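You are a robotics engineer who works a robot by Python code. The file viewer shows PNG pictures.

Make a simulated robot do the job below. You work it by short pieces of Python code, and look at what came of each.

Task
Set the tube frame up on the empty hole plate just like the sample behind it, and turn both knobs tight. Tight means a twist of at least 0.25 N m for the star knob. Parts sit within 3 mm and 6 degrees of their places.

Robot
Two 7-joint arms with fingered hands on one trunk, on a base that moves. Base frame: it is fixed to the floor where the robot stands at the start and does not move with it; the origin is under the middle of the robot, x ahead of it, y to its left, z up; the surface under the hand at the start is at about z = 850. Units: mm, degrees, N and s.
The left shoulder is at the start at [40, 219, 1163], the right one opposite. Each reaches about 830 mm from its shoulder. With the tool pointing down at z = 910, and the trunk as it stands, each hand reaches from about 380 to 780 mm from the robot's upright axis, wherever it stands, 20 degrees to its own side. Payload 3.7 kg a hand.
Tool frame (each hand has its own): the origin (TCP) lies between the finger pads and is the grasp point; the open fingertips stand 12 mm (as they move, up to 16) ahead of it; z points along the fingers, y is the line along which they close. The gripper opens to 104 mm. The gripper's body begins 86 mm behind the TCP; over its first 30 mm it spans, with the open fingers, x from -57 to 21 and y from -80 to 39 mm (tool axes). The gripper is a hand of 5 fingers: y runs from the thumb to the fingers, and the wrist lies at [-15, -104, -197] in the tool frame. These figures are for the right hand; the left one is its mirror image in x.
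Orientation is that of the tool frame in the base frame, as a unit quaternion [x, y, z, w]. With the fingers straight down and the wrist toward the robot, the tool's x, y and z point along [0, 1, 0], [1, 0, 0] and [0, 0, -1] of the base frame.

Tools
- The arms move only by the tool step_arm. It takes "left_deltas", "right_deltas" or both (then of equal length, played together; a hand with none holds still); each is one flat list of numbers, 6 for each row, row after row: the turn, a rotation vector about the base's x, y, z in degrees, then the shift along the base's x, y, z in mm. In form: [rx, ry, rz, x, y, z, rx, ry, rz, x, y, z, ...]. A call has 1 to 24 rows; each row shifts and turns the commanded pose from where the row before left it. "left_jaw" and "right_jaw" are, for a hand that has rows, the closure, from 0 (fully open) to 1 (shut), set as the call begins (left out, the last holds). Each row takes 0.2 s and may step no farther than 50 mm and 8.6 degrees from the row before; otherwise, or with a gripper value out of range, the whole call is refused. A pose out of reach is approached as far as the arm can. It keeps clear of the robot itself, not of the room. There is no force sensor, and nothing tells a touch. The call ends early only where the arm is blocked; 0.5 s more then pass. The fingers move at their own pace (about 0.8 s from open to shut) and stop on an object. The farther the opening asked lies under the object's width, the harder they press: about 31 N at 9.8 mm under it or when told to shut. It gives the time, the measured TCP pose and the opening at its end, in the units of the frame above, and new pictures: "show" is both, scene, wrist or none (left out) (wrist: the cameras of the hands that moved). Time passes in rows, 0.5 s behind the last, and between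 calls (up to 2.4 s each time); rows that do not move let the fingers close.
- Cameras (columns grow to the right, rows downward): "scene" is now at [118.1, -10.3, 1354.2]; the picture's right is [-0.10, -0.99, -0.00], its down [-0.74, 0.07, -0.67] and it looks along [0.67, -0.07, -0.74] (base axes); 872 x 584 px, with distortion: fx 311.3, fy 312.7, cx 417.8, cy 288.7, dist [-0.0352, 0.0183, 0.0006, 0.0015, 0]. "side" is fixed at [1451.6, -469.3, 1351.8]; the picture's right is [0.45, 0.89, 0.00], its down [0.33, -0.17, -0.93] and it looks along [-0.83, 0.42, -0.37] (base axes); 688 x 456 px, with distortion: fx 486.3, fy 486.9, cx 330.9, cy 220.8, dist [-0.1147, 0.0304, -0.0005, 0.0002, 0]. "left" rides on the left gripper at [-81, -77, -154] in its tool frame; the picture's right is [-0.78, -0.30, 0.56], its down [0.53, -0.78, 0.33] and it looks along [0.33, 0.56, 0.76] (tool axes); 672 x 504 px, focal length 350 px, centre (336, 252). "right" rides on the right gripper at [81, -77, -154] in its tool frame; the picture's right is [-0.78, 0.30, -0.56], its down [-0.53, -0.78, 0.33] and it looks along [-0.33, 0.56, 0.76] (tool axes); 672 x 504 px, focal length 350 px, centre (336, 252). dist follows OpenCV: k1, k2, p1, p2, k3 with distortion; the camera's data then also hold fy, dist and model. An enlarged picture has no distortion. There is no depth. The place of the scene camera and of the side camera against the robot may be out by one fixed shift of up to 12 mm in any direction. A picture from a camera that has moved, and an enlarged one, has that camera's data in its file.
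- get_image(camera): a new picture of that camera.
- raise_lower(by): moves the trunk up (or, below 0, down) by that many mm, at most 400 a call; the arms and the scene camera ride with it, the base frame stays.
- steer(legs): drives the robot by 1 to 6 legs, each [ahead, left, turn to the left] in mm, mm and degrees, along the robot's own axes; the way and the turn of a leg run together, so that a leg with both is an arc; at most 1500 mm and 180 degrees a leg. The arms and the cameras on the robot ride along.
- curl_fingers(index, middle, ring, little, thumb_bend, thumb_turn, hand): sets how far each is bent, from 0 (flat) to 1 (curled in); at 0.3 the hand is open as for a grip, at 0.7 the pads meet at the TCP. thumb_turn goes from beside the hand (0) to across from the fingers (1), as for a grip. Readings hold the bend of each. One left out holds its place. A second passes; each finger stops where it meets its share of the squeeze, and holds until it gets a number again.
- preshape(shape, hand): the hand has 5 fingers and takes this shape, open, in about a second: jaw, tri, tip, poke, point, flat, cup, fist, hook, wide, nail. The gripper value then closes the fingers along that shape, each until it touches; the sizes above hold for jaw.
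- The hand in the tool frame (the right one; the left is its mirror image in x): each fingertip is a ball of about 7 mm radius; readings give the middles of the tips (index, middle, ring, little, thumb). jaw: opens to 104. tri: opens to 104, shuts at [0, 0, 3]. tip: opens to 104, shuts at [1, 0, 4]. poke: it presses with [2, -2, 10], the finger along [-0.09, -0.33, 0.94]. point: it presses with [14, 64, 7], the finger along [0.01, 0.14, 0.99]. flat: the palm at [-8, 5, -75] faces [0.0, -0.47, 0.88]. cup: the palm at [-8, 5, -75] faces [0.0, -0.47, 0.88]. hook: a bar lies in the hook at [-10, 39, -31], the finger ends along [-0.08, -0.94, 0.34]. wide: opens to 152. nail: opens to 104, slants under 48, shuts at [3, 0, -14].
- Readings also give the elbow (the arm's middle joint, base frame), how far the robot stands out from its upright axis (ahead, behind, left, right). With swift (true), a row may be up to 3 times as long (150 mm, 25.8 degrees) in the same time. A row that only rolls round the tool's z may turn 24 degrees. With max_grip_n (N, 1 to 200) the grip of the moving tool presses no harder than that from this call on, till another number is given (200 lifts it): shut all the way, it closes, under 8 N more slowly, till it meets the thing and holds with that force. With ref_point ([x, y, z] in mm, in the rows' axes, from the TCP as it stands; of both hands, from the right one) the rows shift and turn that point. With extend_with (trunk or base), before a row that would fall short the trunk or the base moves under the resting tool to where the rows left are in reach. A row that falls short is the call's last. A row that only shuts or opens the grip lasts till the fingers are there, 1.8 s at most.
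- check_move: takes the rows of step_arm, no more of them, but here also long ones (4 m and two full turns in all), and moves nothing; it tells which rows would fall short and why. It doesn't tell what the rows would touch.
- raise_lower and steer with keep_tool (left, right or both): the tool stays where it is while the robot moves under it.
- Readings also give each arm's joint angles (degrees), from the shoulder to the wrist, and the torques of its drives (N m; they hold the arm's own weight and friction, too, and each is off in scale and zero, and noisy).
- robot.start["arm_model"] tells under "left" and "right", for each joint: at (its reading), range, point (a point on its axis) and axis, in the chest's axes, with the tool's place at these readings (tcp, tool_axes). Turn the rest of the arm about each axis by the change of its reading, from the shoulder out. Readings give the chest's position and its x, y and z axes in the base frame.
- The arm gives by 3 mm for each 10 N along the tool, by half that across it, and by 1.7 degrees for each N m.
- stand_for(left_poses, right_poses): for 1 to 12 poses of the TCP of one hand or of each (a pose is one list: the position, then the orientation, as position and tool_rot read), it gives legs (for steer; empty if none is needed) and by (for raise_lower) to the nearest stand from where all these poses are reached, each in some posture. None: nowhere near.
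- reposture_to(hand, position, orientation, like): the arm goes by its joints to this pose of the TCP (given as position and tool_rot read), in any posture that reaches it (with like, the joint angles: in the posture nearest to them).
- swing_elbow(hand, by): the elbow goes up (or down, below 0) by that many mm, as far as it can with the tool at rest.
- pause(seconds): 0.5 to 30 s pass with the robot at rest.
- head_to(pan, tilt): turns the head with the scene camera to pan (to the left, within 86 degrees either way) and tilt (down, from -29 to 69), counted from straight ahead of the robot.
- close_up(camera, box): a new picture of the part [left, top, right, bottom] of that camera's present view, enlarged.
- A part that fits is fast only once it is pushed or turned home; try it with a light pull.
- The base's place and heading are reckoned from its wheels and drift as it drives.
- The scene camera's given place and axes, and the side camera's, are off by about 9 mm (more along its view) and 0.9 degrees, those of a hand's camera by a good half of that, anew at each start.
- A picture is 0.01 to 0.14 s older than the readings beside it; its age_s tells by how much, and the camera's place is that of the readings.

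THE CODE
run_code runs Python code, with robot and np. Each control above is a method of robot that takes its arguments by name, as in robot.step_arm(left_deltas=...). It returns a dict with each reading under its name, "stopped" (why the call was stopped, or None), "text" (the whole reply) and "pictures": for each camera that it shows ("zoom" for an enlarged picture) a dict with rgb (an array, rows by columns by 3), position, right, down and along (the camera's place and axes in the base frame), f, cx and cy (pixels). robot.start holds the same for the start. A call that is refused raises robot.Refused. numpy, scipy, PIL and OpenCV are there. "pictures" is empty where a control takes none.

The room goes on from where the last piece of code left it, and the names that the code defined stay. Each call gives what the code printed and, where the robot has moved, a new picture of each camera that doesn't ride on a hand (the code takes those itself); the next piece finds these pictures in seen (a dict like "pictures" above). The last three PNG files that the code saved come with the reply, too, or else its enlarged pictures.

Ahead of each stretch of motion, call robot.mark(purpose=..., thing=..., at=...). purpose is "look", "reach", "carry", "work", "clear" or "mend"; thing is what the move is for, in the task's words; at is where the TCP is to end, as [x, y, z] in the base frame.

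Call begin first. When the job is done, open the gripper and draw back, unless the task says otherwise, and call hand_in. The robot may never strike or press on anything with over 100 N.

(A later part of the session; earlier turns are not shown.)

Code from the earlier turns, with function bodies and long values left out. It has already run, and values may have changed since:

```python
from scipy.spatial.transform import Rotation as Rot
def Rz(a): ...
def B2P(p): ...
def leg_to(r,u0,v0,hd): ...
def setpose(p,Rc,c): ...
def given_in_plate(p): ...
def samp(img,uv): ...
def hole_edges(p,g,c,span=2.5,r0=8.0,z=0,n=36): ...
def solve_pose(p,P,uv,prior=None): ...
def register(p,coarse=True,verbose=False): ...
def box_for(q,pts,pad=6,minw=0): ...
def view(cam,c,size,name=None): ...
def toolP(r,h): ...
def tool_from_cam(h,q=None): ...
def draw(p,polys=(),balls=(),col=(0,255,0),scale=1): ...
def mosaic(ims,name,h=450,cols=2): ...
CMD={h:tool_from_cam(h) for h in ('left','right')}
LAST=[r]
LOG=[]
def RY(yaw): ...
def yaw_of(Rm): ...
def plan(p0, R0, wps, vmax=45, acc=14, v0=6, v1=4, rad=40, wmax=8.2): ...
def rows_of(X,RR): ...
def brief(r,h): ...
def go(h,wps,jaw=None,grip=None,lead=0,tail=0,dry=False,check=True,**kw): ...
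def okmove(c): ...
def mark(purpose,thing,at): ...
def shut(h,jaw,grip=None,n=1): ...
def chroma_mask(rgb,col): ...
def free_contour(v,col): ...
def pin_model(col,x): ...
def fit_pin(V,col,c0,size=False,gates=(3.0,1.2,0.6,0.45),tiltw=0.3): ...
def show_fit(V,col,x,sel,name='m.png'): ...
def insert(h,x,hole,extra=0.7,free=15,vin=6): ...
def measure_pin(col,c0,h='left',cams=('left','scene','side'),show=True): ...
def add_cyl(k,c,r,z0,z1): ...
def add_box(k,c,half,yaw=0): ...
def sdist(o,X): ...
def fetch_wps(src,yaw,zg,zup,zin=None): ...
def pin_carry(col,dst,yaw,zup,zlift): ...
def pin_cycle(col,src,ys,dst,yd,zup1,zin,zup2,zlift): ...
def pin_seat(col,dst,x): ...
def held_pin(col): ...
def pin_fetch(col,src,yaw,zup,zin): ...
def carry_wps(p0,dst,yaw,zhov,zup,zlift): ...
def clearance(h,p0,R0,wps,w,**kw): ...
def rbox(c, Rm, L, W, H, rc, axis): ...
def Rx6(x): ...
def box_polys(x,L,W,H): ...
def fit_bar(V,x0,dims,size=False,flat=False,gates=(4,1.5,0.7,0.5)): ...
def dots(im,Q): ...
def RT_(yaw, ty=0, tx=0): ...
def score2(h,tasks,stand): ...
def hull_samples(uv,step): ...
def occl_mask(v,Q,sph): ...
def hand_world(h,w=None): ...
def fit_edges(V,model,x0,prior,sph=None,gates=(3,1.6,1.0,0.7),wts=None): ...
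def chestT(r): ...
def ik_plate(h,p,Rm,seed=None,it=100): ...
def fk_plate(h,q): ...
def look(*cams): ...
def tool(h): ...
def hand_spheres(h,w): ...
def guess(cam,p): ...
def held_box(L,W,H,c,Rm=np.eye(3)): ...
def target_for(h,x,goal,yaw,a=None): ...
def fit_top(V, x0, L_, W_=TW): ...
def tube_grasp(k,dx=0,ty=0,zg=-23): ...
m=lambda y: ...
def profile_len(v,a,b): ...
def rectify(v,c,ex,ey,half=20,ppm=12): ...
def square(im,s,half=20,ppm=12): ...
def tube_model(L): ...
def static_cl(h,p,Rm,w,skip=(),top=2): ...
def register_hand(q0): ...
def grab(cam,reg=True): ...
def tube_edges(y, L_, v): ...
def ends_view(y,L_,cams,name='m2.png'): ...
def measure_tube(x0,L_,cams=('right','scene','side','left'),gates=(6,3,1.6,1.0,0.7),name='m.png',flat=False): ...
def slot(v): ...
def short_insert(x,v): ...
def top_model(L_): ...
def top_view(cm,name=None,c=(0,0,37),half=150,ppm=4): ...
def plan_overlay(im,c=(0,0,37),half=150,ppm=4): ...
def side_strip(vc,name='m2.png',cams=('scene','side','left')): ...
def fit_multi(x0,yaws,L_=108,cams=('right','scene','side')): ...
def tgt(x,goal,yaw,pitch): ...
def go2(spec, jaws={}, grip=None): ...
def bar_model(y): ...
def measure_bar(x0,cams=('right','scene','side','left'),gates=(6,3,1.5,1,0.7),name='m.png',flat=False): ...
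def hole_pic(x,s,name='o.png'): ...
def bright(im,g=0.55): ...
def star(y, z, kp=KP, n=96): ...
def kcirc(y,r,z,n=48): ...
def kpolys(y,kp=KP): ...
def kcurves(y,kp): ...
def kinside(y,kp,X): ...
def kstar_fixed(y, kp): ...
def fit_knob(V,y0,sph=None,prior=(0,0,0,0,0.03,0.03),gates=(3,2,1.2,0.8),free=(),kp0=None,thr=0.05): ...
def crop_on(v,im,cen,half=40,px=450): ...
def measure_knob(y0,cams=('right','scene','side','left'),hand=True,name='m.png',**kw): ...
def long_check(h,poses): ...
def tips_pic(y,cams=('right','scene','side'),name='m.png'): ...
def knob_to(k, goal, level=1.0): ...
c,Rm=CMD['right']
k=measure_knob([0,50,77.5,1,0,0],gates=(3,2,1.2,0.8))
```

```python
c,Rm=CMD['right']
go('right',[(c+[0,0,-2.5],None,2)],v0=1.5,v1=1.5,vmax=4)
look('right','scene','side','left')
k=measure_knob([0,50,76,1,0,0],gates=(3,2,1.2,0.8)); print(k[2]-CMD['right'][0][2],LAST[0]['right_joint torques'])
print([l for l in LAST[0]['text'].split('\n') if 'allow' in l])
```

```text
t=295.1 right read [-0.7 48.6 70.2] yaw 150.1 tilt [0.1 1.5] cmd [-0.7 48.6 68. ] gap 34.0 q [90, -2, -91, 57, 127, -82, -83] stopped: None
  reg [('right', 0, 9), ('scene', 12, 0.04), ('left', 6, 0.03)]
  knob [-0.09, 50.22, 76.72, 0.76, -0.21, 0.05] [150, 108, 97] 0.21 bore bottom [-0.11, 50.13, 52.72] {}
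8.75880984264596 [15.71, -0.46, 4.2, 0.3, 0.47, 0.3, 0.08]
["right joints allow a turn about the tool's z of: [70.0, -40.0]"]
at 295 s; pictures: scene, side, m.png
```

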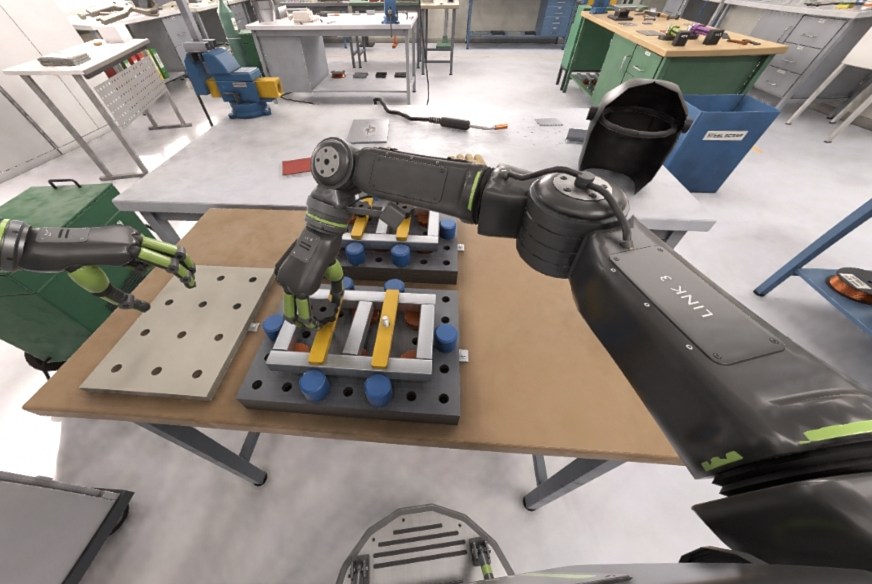

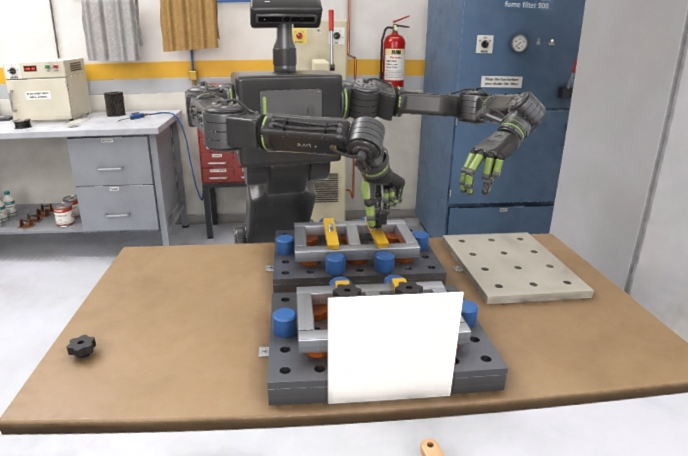

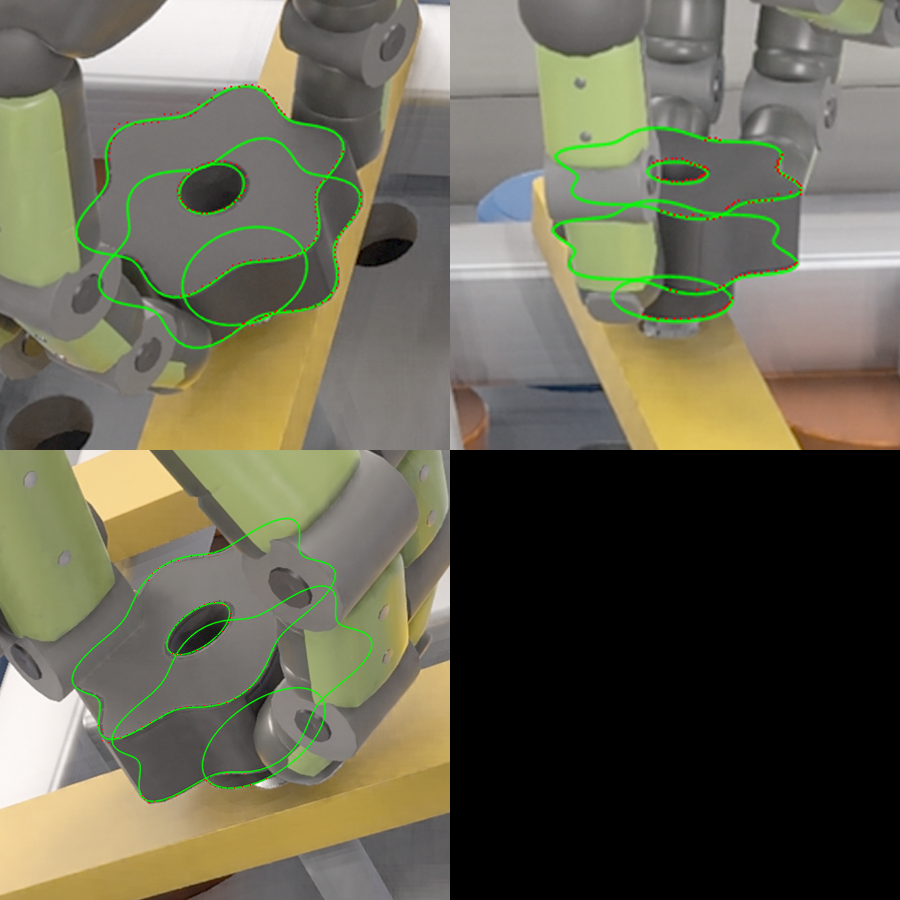

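```python
def turn_rows(total,step,dp=(0,0,0),ramp=(0.45,0.8),about_tool=False,R_end=None):
    # rows for a turn about the upright axis (plate frame), eased at both ends
    n=int(np.ceil((abs(total)/step-2*sum(ramp))))+2*len(ramp); n=max(n,1)
    w=np.ones(n)
    if n>=2*len(ramp)+1:
        w[:len(ramp)]=ramp; w[n-len(ramp):]=ramp[::-1]
    else:
        n=int(np.ceil(abs(total)/step)); w=np.ones(n)
    f=np.r_[0,np.cumsum(w)/w.sum()]; c,Rm=CMD['right']
    X=c+f[:,None]*np.array(dp,float); RR=Rot.from_matrix(np.array([Rz(total*t)@Rm for t in f]))
    return X,RR
def run_path(X,RR,jaw=None,grip=None,lead=0,tail=0,dry=False,h='right'):
    rows=np.vstack([np.zeros((lead,6)),rows_of(X,RR),np.zeros((tail,6))]); assert len(rows)<=24,len(rows)
    a={h+'_deltas':rows.ravel().round(4).tolist()}; c=robot.check_move(**a)
    if dry: print(len(rows),'rows',c['text'].split('right fingertips')[0]); return c
    if not okmove(c): print(c['text']); raise RuntimeError('check failed')
    if jaw is not None: a[h+'_jaw']=jaw
    if grip is not None: a['max_grip_n']=grip
    r=robot.step_arm(**a); CMD[h]=(X[-1],RR[-1].as_matrix()); LAST[0]=r; LOG.append((h,CMD[h],r)); brief(r,h)
    if r['stopped']: print(r['text']); raise RuntimeError('stopped')
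    return r
for tot in (-120,-180):
    X,RR=turn_rows(tot,8.5,(0.2,0,0)); run_path(X,RR,dry=True)
X,RR=turn_rows(-180,16,(0.2,0,0))
rows=rows_of(X,RR); print(rows[:3].round(2))
run_path(X,RR,dry=True)
for y in (150,120,90,60,30,0,-30,-45):
    print(y,static_cl('right',(0,50,64),RY(y),36,skip=('studL',),top=2), (np.array([0,50,64])+RY(y)@[-15,-104,-197]).round())
print(B2P(np.array(LAST[0]['left_position'])),B2P(np.array(LAST[0]['left_elbow'])))
```

```text
16 rows every row is in reach

23 rows every row is in reach

[[  0.   -0.   -7.    0.   -0.    0. ]
 [  0.    0.  -12.5   0.   -0.    0. ]
 [  0.   -0.  -15.7   0.   -0.    0. ]]
13 rows every row is in reach

150 [(5.2, 'barL'), (22.8, 'near tube')] [ 98.  11. 261.]
120 [(12.0, 'barL'), (17.4, 'mid short')] [ 65. -33. 261.]
90 [(16.1, 'mid short'), (19.2, 'barL')] [ 15. -54. 261.]
60 [(11.3, 'barL'), (16.9, 'mid short')] [-39. -48. 261.]
30 [(5.2, 'barL'), (22.1, 'far tube')] [-83. -15. 261.]
0 [(5.2, 'barL'), (21.9, 'far tube')] [-104.   35.  261.]
-30 [(5.2, 'barL'), (19.4, 'mid short')] [-98.  89. 261.]
-45 [(7.4, 'barL'), (16.6, 'mid short')] [-84. 113. 261.]
[-21.4 278.8 125.3] [-385.7  387.6  254.1]
at 295 s; pictures: scene, side
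```

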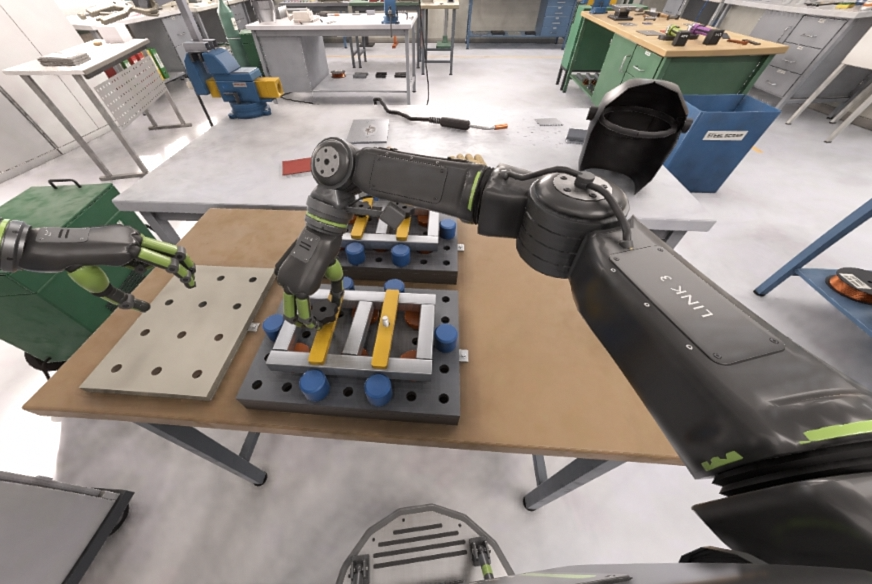

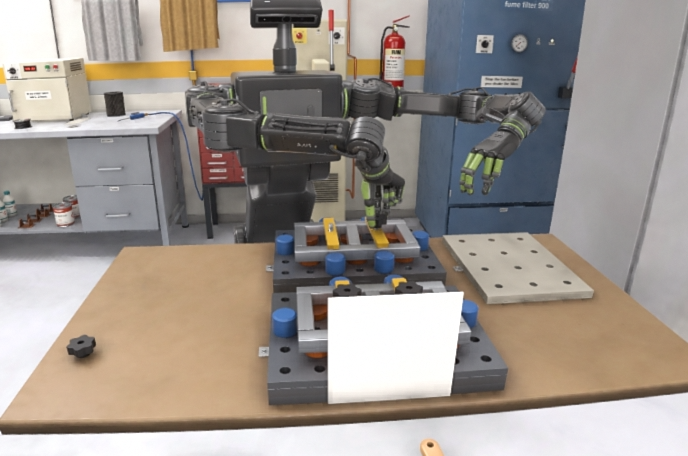

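```python
mark('work','star knob',(0,50,68))
X,RR=turn_rows(-180,8.5,(0.2,0,-0.3)); run_path(X,RR)
look('right','scene','side','left'); tool('right'); print(LAST[0]['right_fingertips'])
k=measure_knob([0,50,76,1,0,0],gates=(3,2,1.2,0.8)); print(k[2]-CMD['right'][0][2],LAST[0]['right_joint torques'])
```

```text
t=300.2 right read [ 0.1 48.4 69.9] yaw -29.9 tilt [ 0.2 -1.6] cmd [-0.5 48.6 67.7] gap 32.3 q [94, -15, -94, 77, 67, -112, 128] stopped: None
  reg [('right', 7, 0.06), ('scene', 8, 0.05), ('left', 6, 0.05)]
  tool cam [ 1.  48.8 68.8] yaw -29.98 [ 0.5 -1.7] cam-read [ 0.8  0.3 -1.1] cam-cmd [1.4 0.1 1.1]
[[8.5, 23.3, 4.3], [-8.6, 23.5, 4.7], [-25.0, -4.4, -65.8], [-36.3, -4.7, -70.5], [2.1, -25.1, 3.2]]
  knob [-0.16, 50.16, 76.04, 1.17, 0.01, 0.82] [154, 143, 60, 128] 0.19 bore bottom [-0.5, 50.17, 52.05] {}
8.381920843095969 [13.74, -0.52, 4.27, -0.04, 0.55, -0.89, -0.04]
at 300 s; pictures: scene, side, m.png
```

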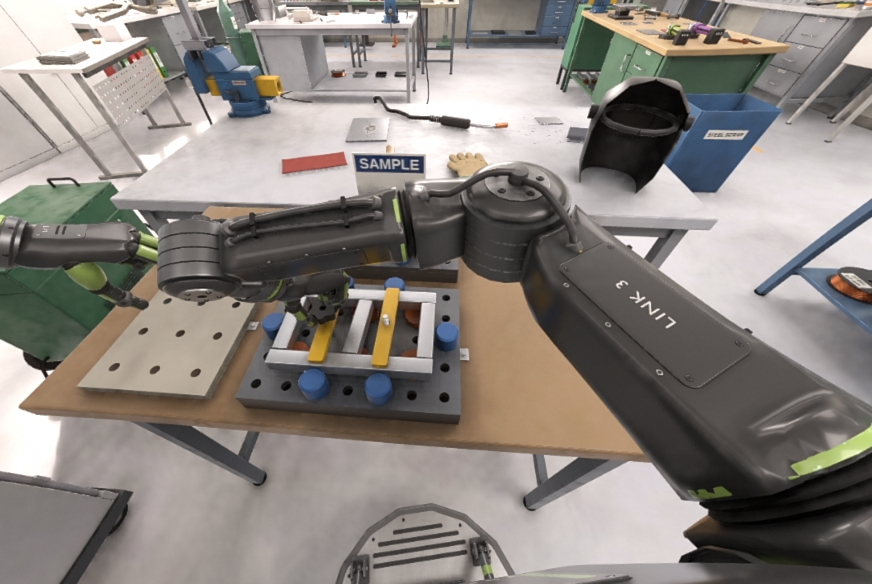

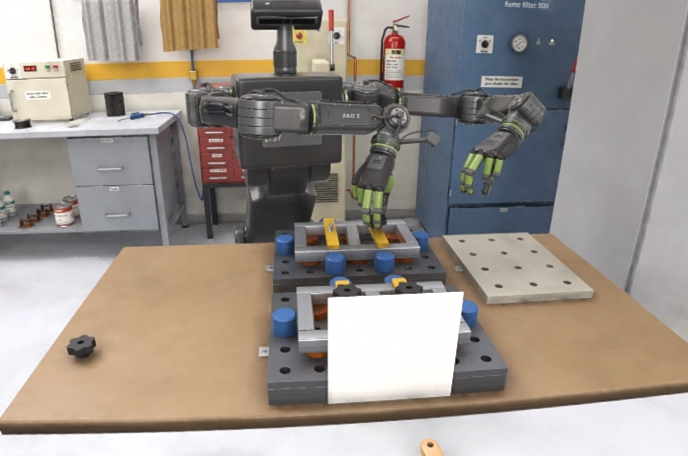

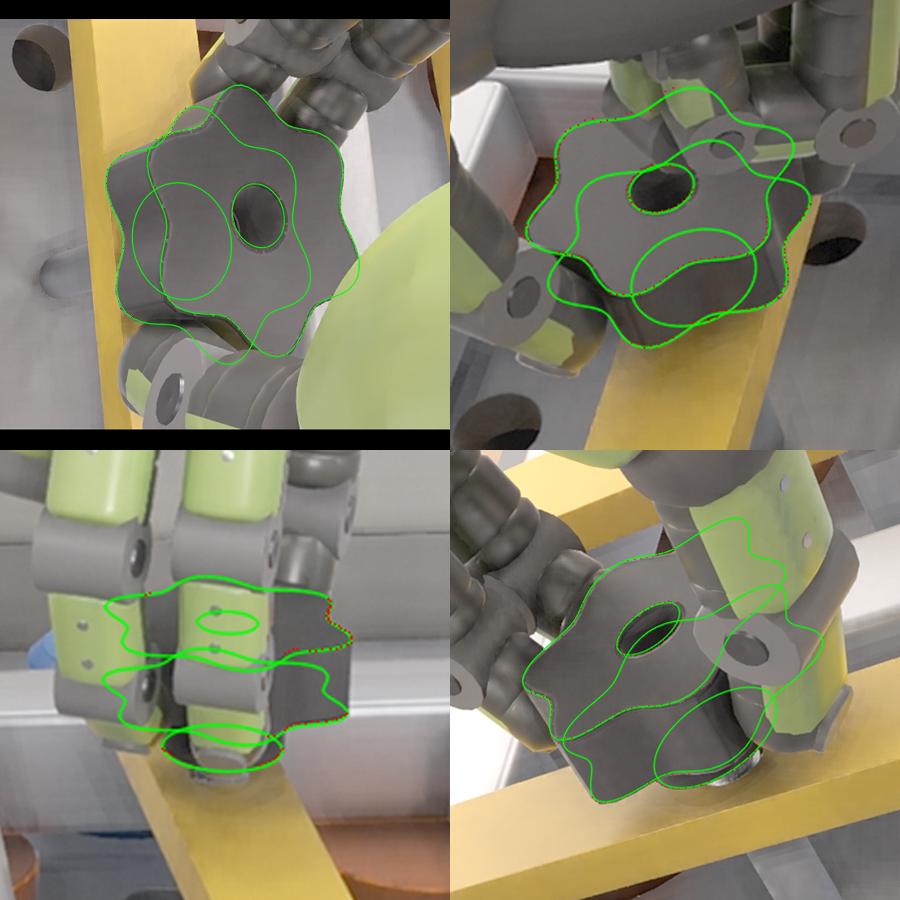

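```python
def wind_back(yaw,p,step=17,jaw=0.45,lead=2):
    c,Rm=CMD['right']; y0=yaw_of(Rm); tot=(yaw-y0)%360
    X,RR=turn_rows(tot,step,np.array(p)-c); R_=RR.as_matrix(); fix=Rot.from_matrix(R_[-1].T@RY(yaw)).as_rotvec(); f=np.linspace(0,1,len(X))
    RR=Rot.from_matrix(np.array([r@Rot.from_rotvec(fix*t).as_matrix() for r,t in zip(R_,f)]))
    return run_path(X,RR,jaw=jaw,lead=lead)
def stroke(total,dz,step=15,grip=16):
    shut('right',1.0,grip)
    X,RR=turn_rows(total,step,(0,0,dz)); return run_path(X,RR)
def kcheck(y0,name='m.png'):
    look('right','scene','side','left'); y=measure_knob(y0,gates=(3,2,1.2,0.8),name=name); print('  top-cmd %.2f'%(y[2]-CMD['right'][0][2]),LAST[0]['right_joint torques'],LAST[0]['right_fingertips']); return y
wind_back(151,(-0.3,48.7,71.5))
k=kcheck(k); tips_pic(k,cams=('scene','side','left'),name='n.png')
```

```text
t=304.5 right read [-0.3 49.7 72.4] yaw 151.3 tilt [-0.4  0.3] cmd [-0.3 48.7 71.5] gap 57.9 q [87, -4, -83, 55, 120, -88, -81] stopped: None
  reg [('right', 0, 9), ('scene', 12, 0.04), ('left', 6, 0.06)]
  knob [-0.12, 50.31, 76.05, 1.54, -0.16, 0.17] [204, 130, 125] 0.23 bore bottom [-0.19, 50.24, 52.05] {}
  top-cmd 4.55 [17.95, 0.31, 5.06, 0.57, 0.67, 0.09, 0.15] [[8.6, 36.0, 3.7], [-9.7, 35.8, 3.7], [-25.2, -7.1, -55.3], [-35.2, -8.2, -61.6], [0.8, -37.0, 3.0]]
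at 304 s; pictures: scene, side, m.png, n.png
```

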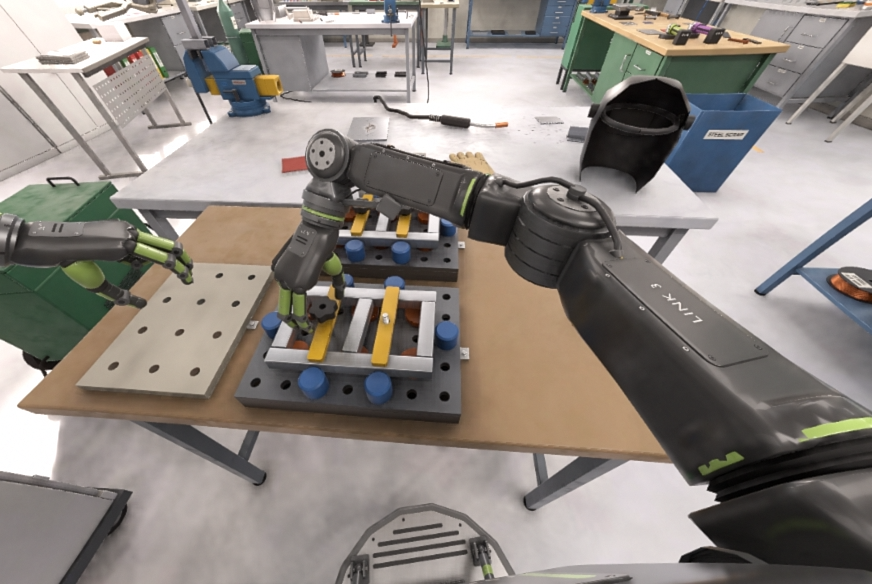

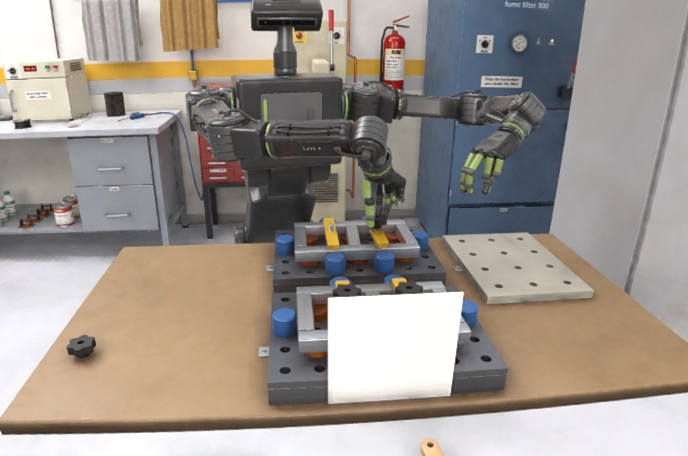

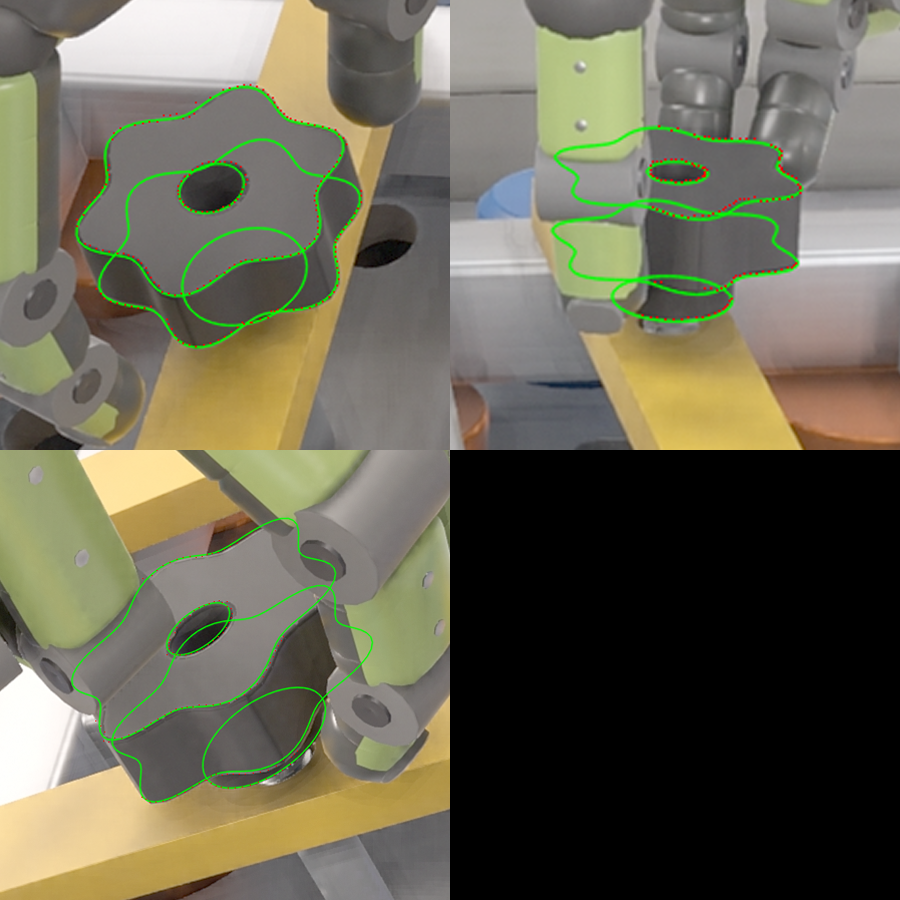

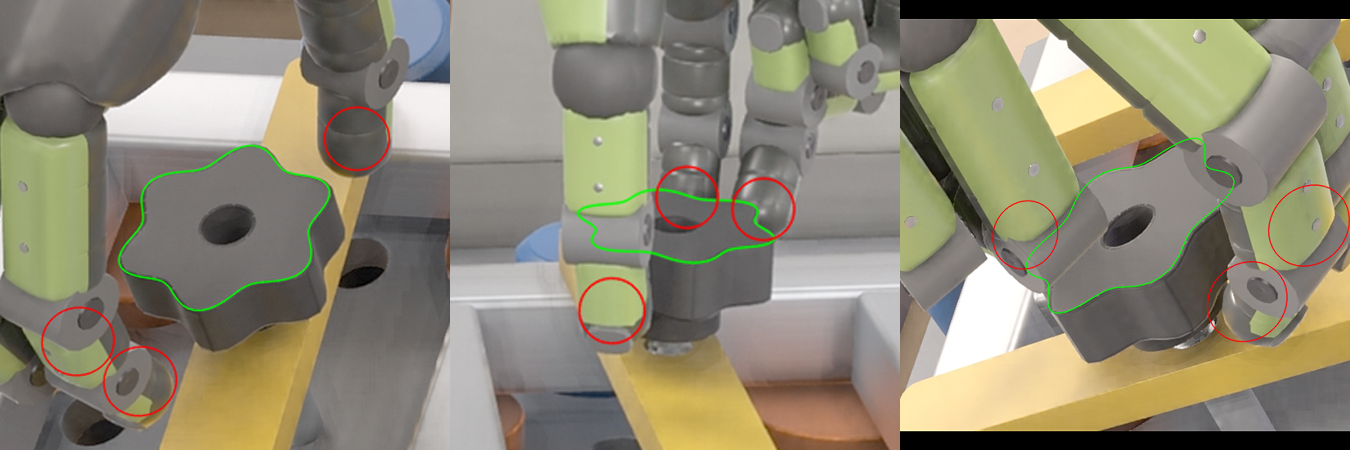

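```python
stroke(-180,-1.0,step=13)
k=kcheck(k+[0,0,-0.75,0,0,0])
```

```text
t=305.8 right read [-0.2 49.7 72.3] yaw 151.0 tilt [0.2 0.2] cmd [-0.3 48.7 71.5] gap 33.9 q [87, -4, -83, 55, 120, -88, -81] stopped: None
  tips [[9.8, 22.1, 3.8], [-8.7, 23.1, 4.3], [-25.4, -6.8, -56.9], [-36.1, -7.8, -62.8], [0.8, -27.5, 3.2]]
t=309.4 right read [ 0.1 50.3 70.5] yaw -29.0 tilt [0.2 0.1] cmd [-0.3 48.7 70.5] gap 33.0 q [93, -14, -94, 79, 65, -111, 129] stopped: None
  reg [('right', 7, 0.1), ('scene', 8, 0.03), ('left', 5, 0.06)]
  knob [-0.09, 50.07, 75.27, 1.19, -0.38, 0.61] [139, 142, 68, 134] 0.24 bore bottom [-0.35, 49.91, 51.27] {}
  top-cmd 4.77 [13.47, -0.94, 5.1, 0.01, 0.42, -0.66, 0.03] [[9.1, 22.7, 4.0], [-8.7, 23.1, 4.3], [-25.3, -3.8, -65.7], [-36.6, -5.2, -70.0], [1.1, -25.4, 3.5]]
at 309 s; pictures: scene, side, m.png
```

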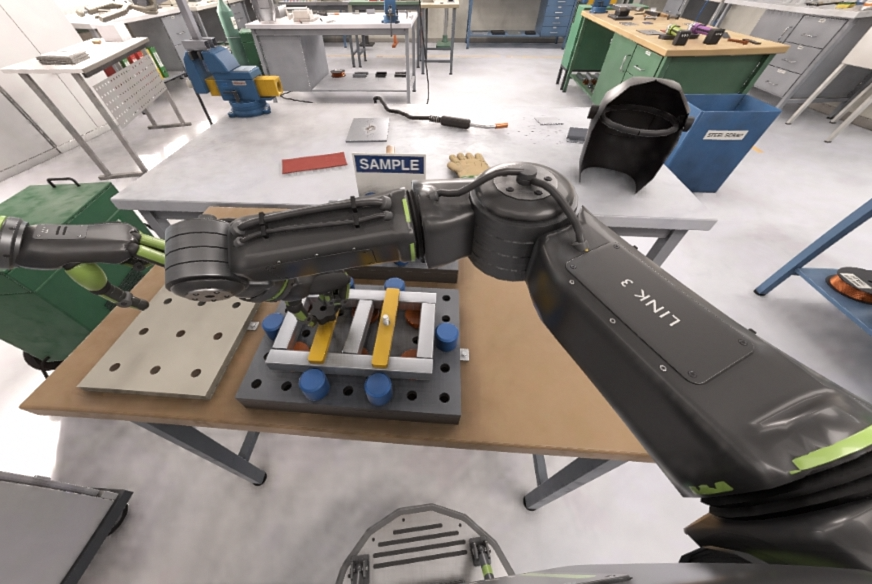

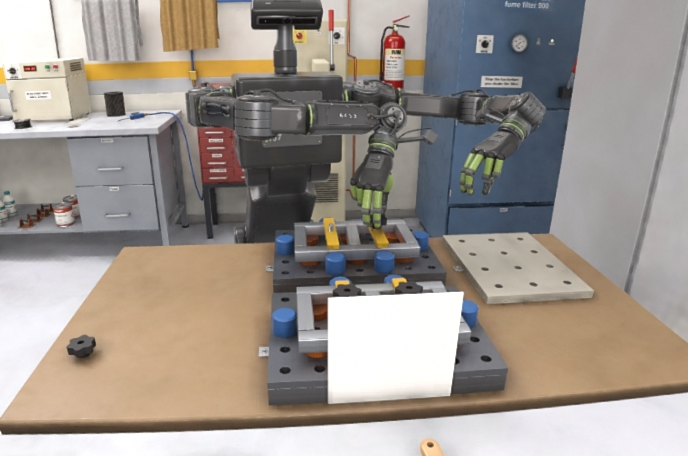

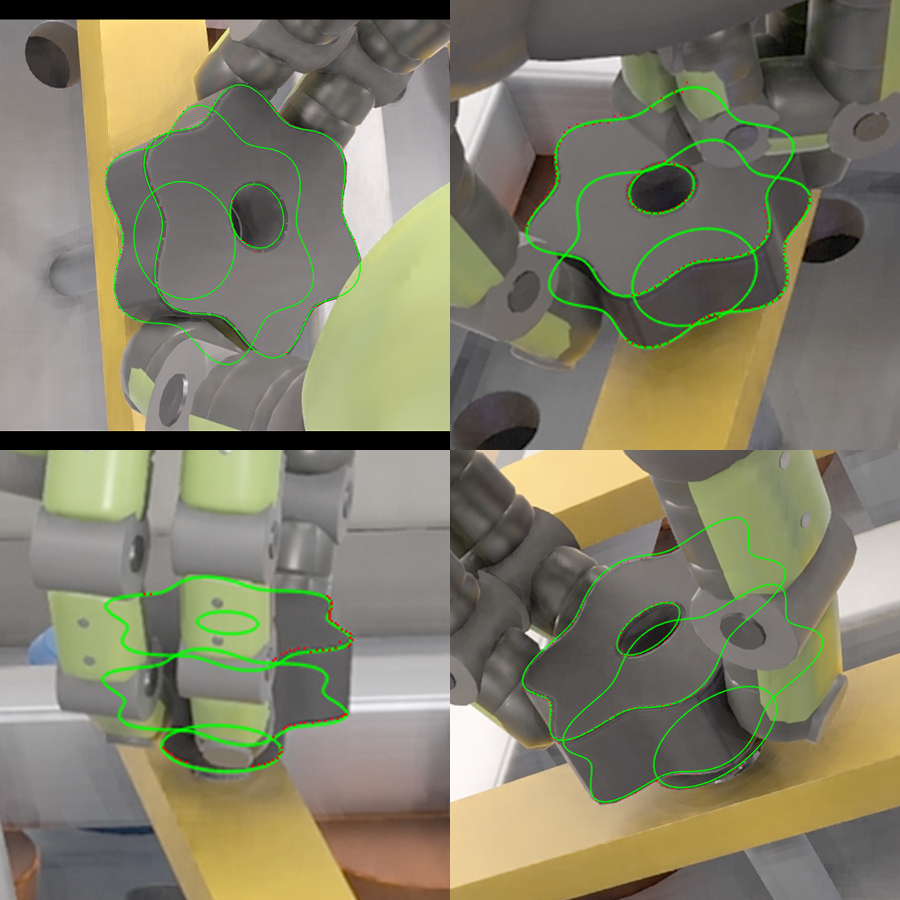

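```python
for i in range(4):
    z0=k[2]
    wind_back(151,(-0.3,48.8,k[2]-4.5),jaw=0.47)
    stroke(-180,-1.0,step=13)
    k=kcheck(k+[0,0,-0.75,0,0,0])
    if not 0.45<z0-k[2]<1.05 or abs(k[3]-1.2)>4: print('unexpected'); break
```

```text
t=313.8 right read [-1.2 48.7 70.5] yaw 151.0 tilt [-0.2  0. ] cmd [-0.3 48.8 70.8] gap 55.5 q [85, -4, -81, 55, 117, -89, -81] stopped: None
t=315.1 right read [-1.9 49.5 70.1] yaw 150.9 tilt [-0.2  0. ] cmd [-0.3 48.8 70.8] gap 34.5 q [85, -4, -81, 55, 117, -89, -81] stopped: None
  tips [[8.6, 23.3, 4.1], [-9.2, 24.1, 3.8], [-25.4, -7.3, -57.1], [-35.9, -7.8, -63.2], [-0.2, -27.1, 3.3]]
t=318.7 right read [ 0.9 50.6 70. ] yaw -28.7 tilt [0.  0.3] cmd [-0.3 48.8 69.8] gap 33.4 q [92, -14, -94, 79, 64, -111, 129] stopped: None
  reg [('right', 6, 0.12), ('scene', 8, 0.05), ('left', 6, 0.06)]
  knob [0.04, 50.06, 74.45, 2.9, -0.03, 1.16] [143, 152, 60, 131] 0.24 bore bottom [-0.44, 50.05, 50.46] {}
  top-cmd 4.68 [13.48, 0.11, 4.61, -0.06, 0.35, -0.89, 0.02] [[9.3, 23.4, 3.7], [-9.2, 24.1, 3.8], [-25.0, -3.8, -66.3], [-36.7, -5.9, -69.9], [0.8, -26.5, 2.6]]
t=323.0 right read [-1.3 50.7 69.5] yaw 151.2 tilt [0.  0.2] cmd [-0.3 48.8 70. ] gap 55.7 q [86, -4, -83, 55, 119, -88, -81] stopped: None
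t=324.7 right read [-1.5 51.1 69.3] yaw 151.2 tilt [-0.2  0.2] cmd [-0.3 48.8 70. ] gap 33.6 q [86, -4, -83, 55, 119, -88, -81] stopped: None
  tips [[9.2, 22.1, 4.2], [-8.9, 21.6, 4.6], [-25.0, -7.1, -60.9], [-36.2, -8.2, -67.0], [0.2, -27.9, 2.2]]
t=328.3 right read [ 0.6 49.  70. ] yaw -28.8 tilt [ 0.1 -0.1] cmd [-0.3 48.8 69. ] gap 31.0 q [94, -14, -95, 79, 66, -110, 129] stopped: None
  reg [('right', 7, 0.12), ('scene', 8, 0.03), ('left', 5, 0.04)]
  knob [-0.14, 50.15, 73.92, 3.38, -0.65, 0.53] [144, 142, 60, 126] 0.23 bore bottom [-0.36, 49.88, 49.93] {}
  top-cmd 4.97 [13.47, -1.07, 5.13, -0.25, 0.29, -0.44, 0.08] [[8.4, 23.3, 5.0], [-9.1, 23.2, 4.6], [-25.1, -4.6, -65.8], [-36.8, -6.0, -71.2], [0.5, -26.5, 3.0]]
t=332.6 right read [-1.5 49.4 67.6] yaw 151.4 tilt [-0.2  0.2] cmd [-0.3 48.8 69.4] gap 54.9 q [86, -3, -83, 55, 119, -88, -82] stopped: None
t=333.9 right read [-1.3 49.7 67.3] yaw 151.2 tilt [0.  0.2] cmd [-0.3 48.8 69.4] gap 35.7 q [86, -3, -83, 55, 119, -88, -82] stopped: None
  tips [[8.8, 23.3, 5.2], [-8.1, 24.5, 4.7], [-24.7, -7.2, -56.9], [-36.2, -8.1, -62.5], [-0.3, -26.8, 2.8]]
t=337.5 right read [ 1.2 49.5 66.2] yaw -28.7 tilt [0.2 0.3] cmd [-0.3 48.8 68.4] gap 32.1 q [93, -14, -94, 80, 65, -110, 129] stopped: None
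  reg [('right', 7, 0.11), ('scene', 8, 0.03), ('left', 6, 0.06)]
  knob [-0.13, 50.16, 73.12, 3.76, -0.38, 0.51] [147, 139, 57, 131] 0.23 bore bottom [-0.34, 50.0, 49.12] {}
  top-cmd 4.70 [14.61, 0.49, 5.04, -0.32, 0.22, -1.45, 0.02] [[8.8, 23.3, 5.2], [-9.0, 24.0, 4.8], [-26.0, -3.4, -66.4], [-37.0, -5.0, -70.0], [1.7, -26.2, 3.7]]
t=341.8 right read [-0.4 49.1 65.5] yaw 151.2 tilt [-0.2  0.3] cmd [-0.3 48.8 68.6] gap 55.8 q [85, -4, -82, 55, 118, -88, -82] stopped: None
t=343.1 right read [ 0.1 49.1 65.2] yaw 150.9 tilt [-0.1  0.2] cmd [-0.3 48.8 68.6] gap 34.5 q [85, -4, -82, 55, 118, -88, -81] stopped: None
  tips [[8.4, 23.0, 4.2], [-9.0, 22.6, 3.5], [-24.9, -7.7, -57.7], [-35.8, -8.1, -64.2], [0.1, -26.7, 3.3]]
t=346.7 right read [ 0.7 48.5 66.5] yaw -28.8 tilt [0.4 0.5] cmd [-0.3 48.8 67.6] gap 32.4 q [95, -14, -96, 80, 68, -109, 130] stopped: None
  reg [('right', 7, 0.12), ('scene', 9, 0.04), ('left', 6, 0.07)]
  knob [-0.1, 50.05, 72.27, 3.38, -0.18, 0.69] [152, 144, 58, 130] 0.23 bore bottom [-0.39, 49.97, 48.28] {}
  top-cmd 4.65 [13.24, 0.22, 4.84, 0.2, 0.32, -0.56, 0.02] [[8.4, 23.0, 4.2], [-9.0, 22.6, 3.5], [-25.1, -3.8, -66.6], [-37.0, -6.3, -70.9], [2.8, -26.2, 2.8]]
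at 347 s; pictures: scene, side, m.png
```

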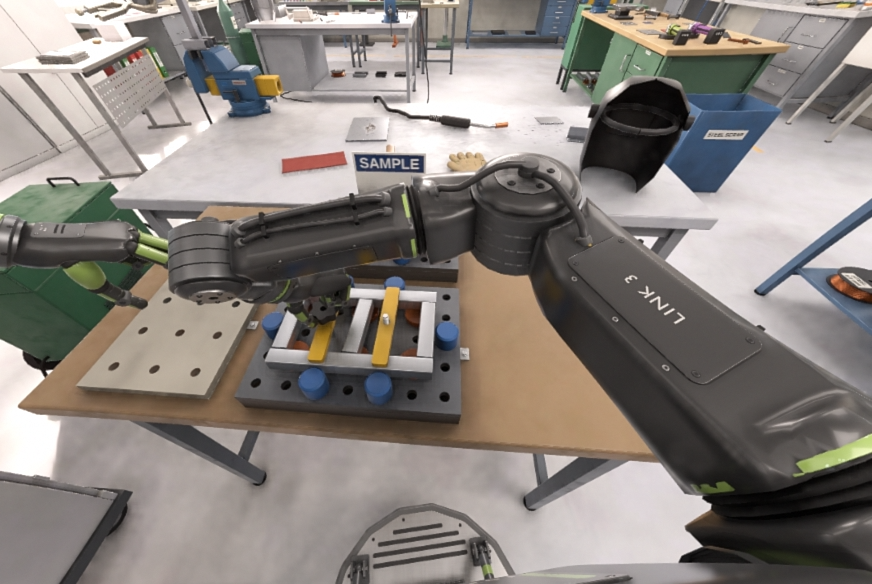

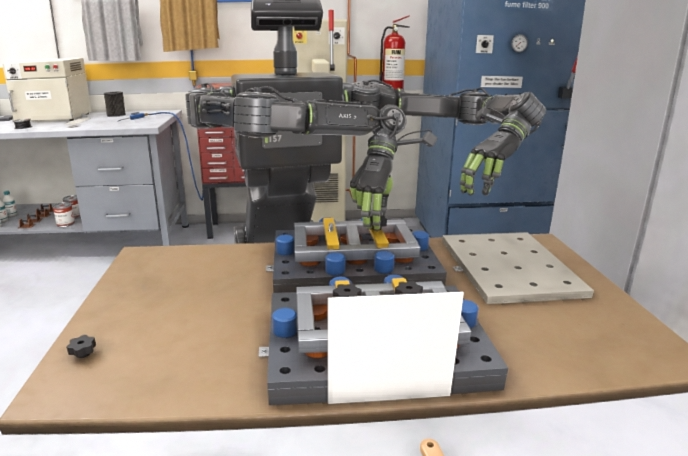

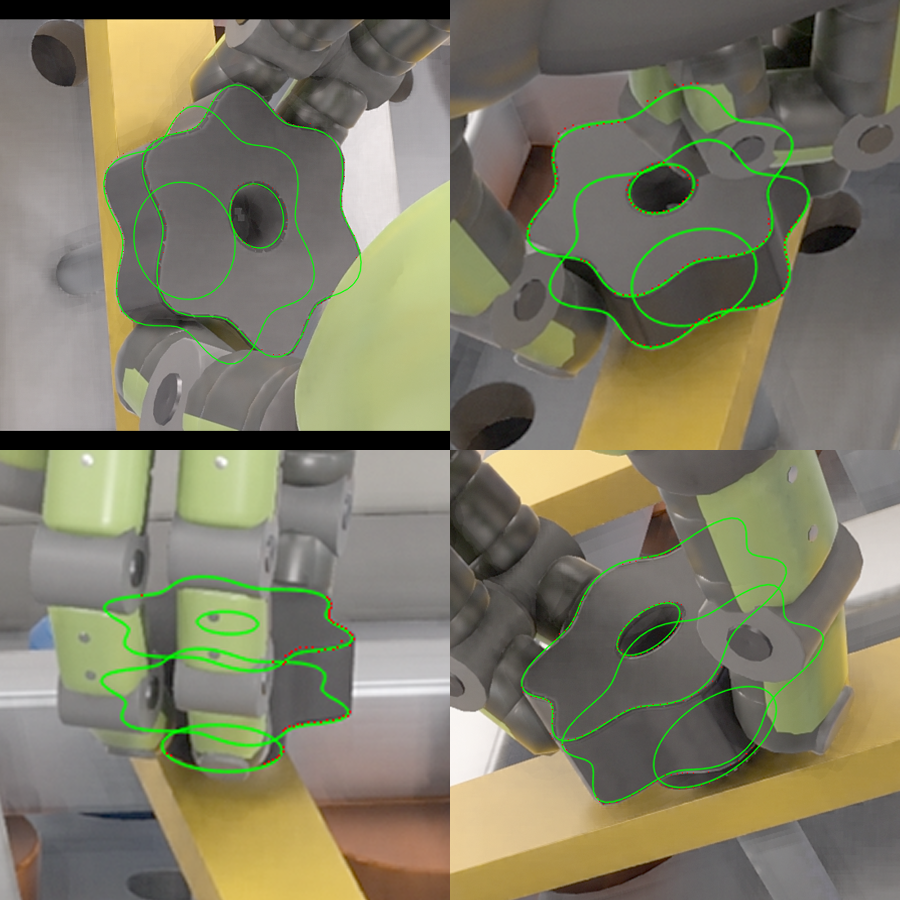

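```python
for s in (50,-50):
    best=None
    v=view('side',(305,s,62),95)
    for ph in (0,15,30,45):
        y,kp,sel,med=fit_knob([v],[305,s,71.3,ph,0,0],None,prior=(30,0.5,0,0,5,5))
        sc_=len(sel[0][0])/(med+0.1)
        if best is None or sc_>best[0]: best=(sc_,y,med,len(sel[0][0]))
    print(s,best[1].round(2),best[2:])
xl=measure_bar([0,50,42,1.5,3,0],name='n.png')
```

```text
50 [305.   50.1  71.3  30.1   0.    0.6] (0.11, 148)
-50 [305.  -49.9  71.4  29.9   0.    0. ] (0.08, 146)
  bar [0.36, 49.3, 41.84, 1.18, 3.18, -0.79] [170, 127, 56, 255] 0.2
at 347 s; pictures: n.png
```

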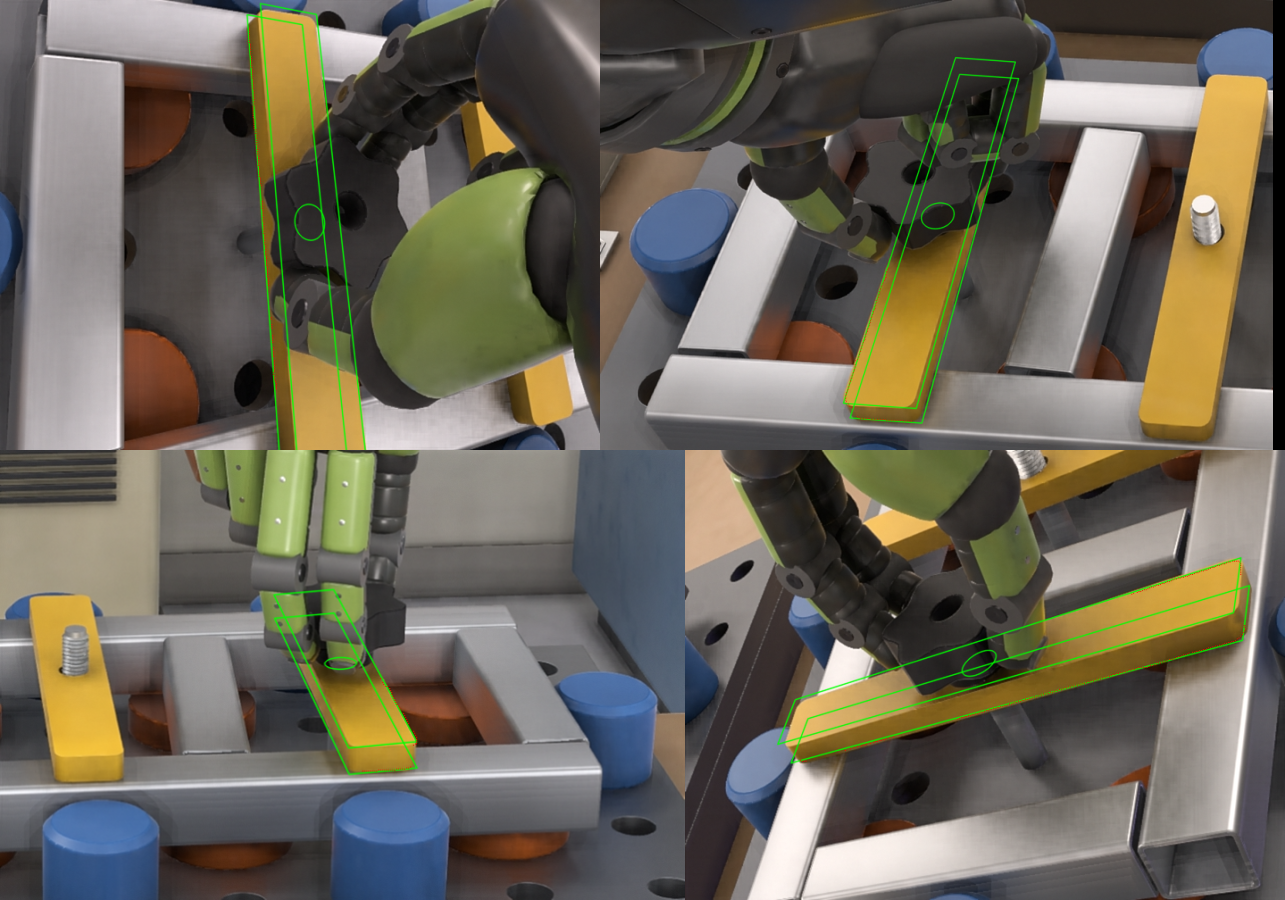

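```python
wind_back(153,(-0.3,48.8,k[2]-4.0),jaw=0.47)
stroke(-120,-0.6,step=12)
k=kcheck(k+[0,0,-0.5,0,0,0])
```

```text
t=350.8 right read [-1.8 50.  64.1] yaw 153.3 tilt [-0.1 -0.1] cmd [-0.3 48.8 68.3] gap 55.6 q [86, -4, -84, 53, 120, -89, -84] stopped: None
t=352.3 right read [-1.8 50.2 64.3] yaw 153.1 tilt [-0.2 -0.3] cmd [-0.3 48.8 68.3] gap 35.3 q [86, -4, -84, 53, 120, -89, -84] stopped: None
  tips [[8.6, 21.4, 3.9], [-9.2, 22.8, 3.9], [-25.3, -7.2, -57.0], [-36.4, -7.7, -62.2], [0.0, -28.0, 3.0]]
t=355.1 right read [ 0.9 49.8 64.7] yaw 33.5 tilt [-0.3  0.3] cmd [-0.3 48.8 67.7] gap 34.1 q [104, 4, -104, 102, 62, -67, 86] stopped: None
  reg [('right', 7, 0.09), ('scene', 11, 0.04), ('left', 6, 0.1)]
  knob [-0.02, 50.3, 71.82, 2.78, -0.5, -0.81] [133, 81, 130, 179] 0.25 bore bottom [0.32, 50.09, 47.82] {}
  top-cmd 4.14 [15.5, 0.79, 5.71, -0.49, 0.14, -0.43, 0.09] [[9.2, 23.3, 4.2], [-10.2, 23.1, 4.2], [-24.4, -4.6, -65.7], [-37.2, -6.2, -69.8], [1.8, -26.6, 2.7]]
at 355 s; pictures: scene, side, m.png
```

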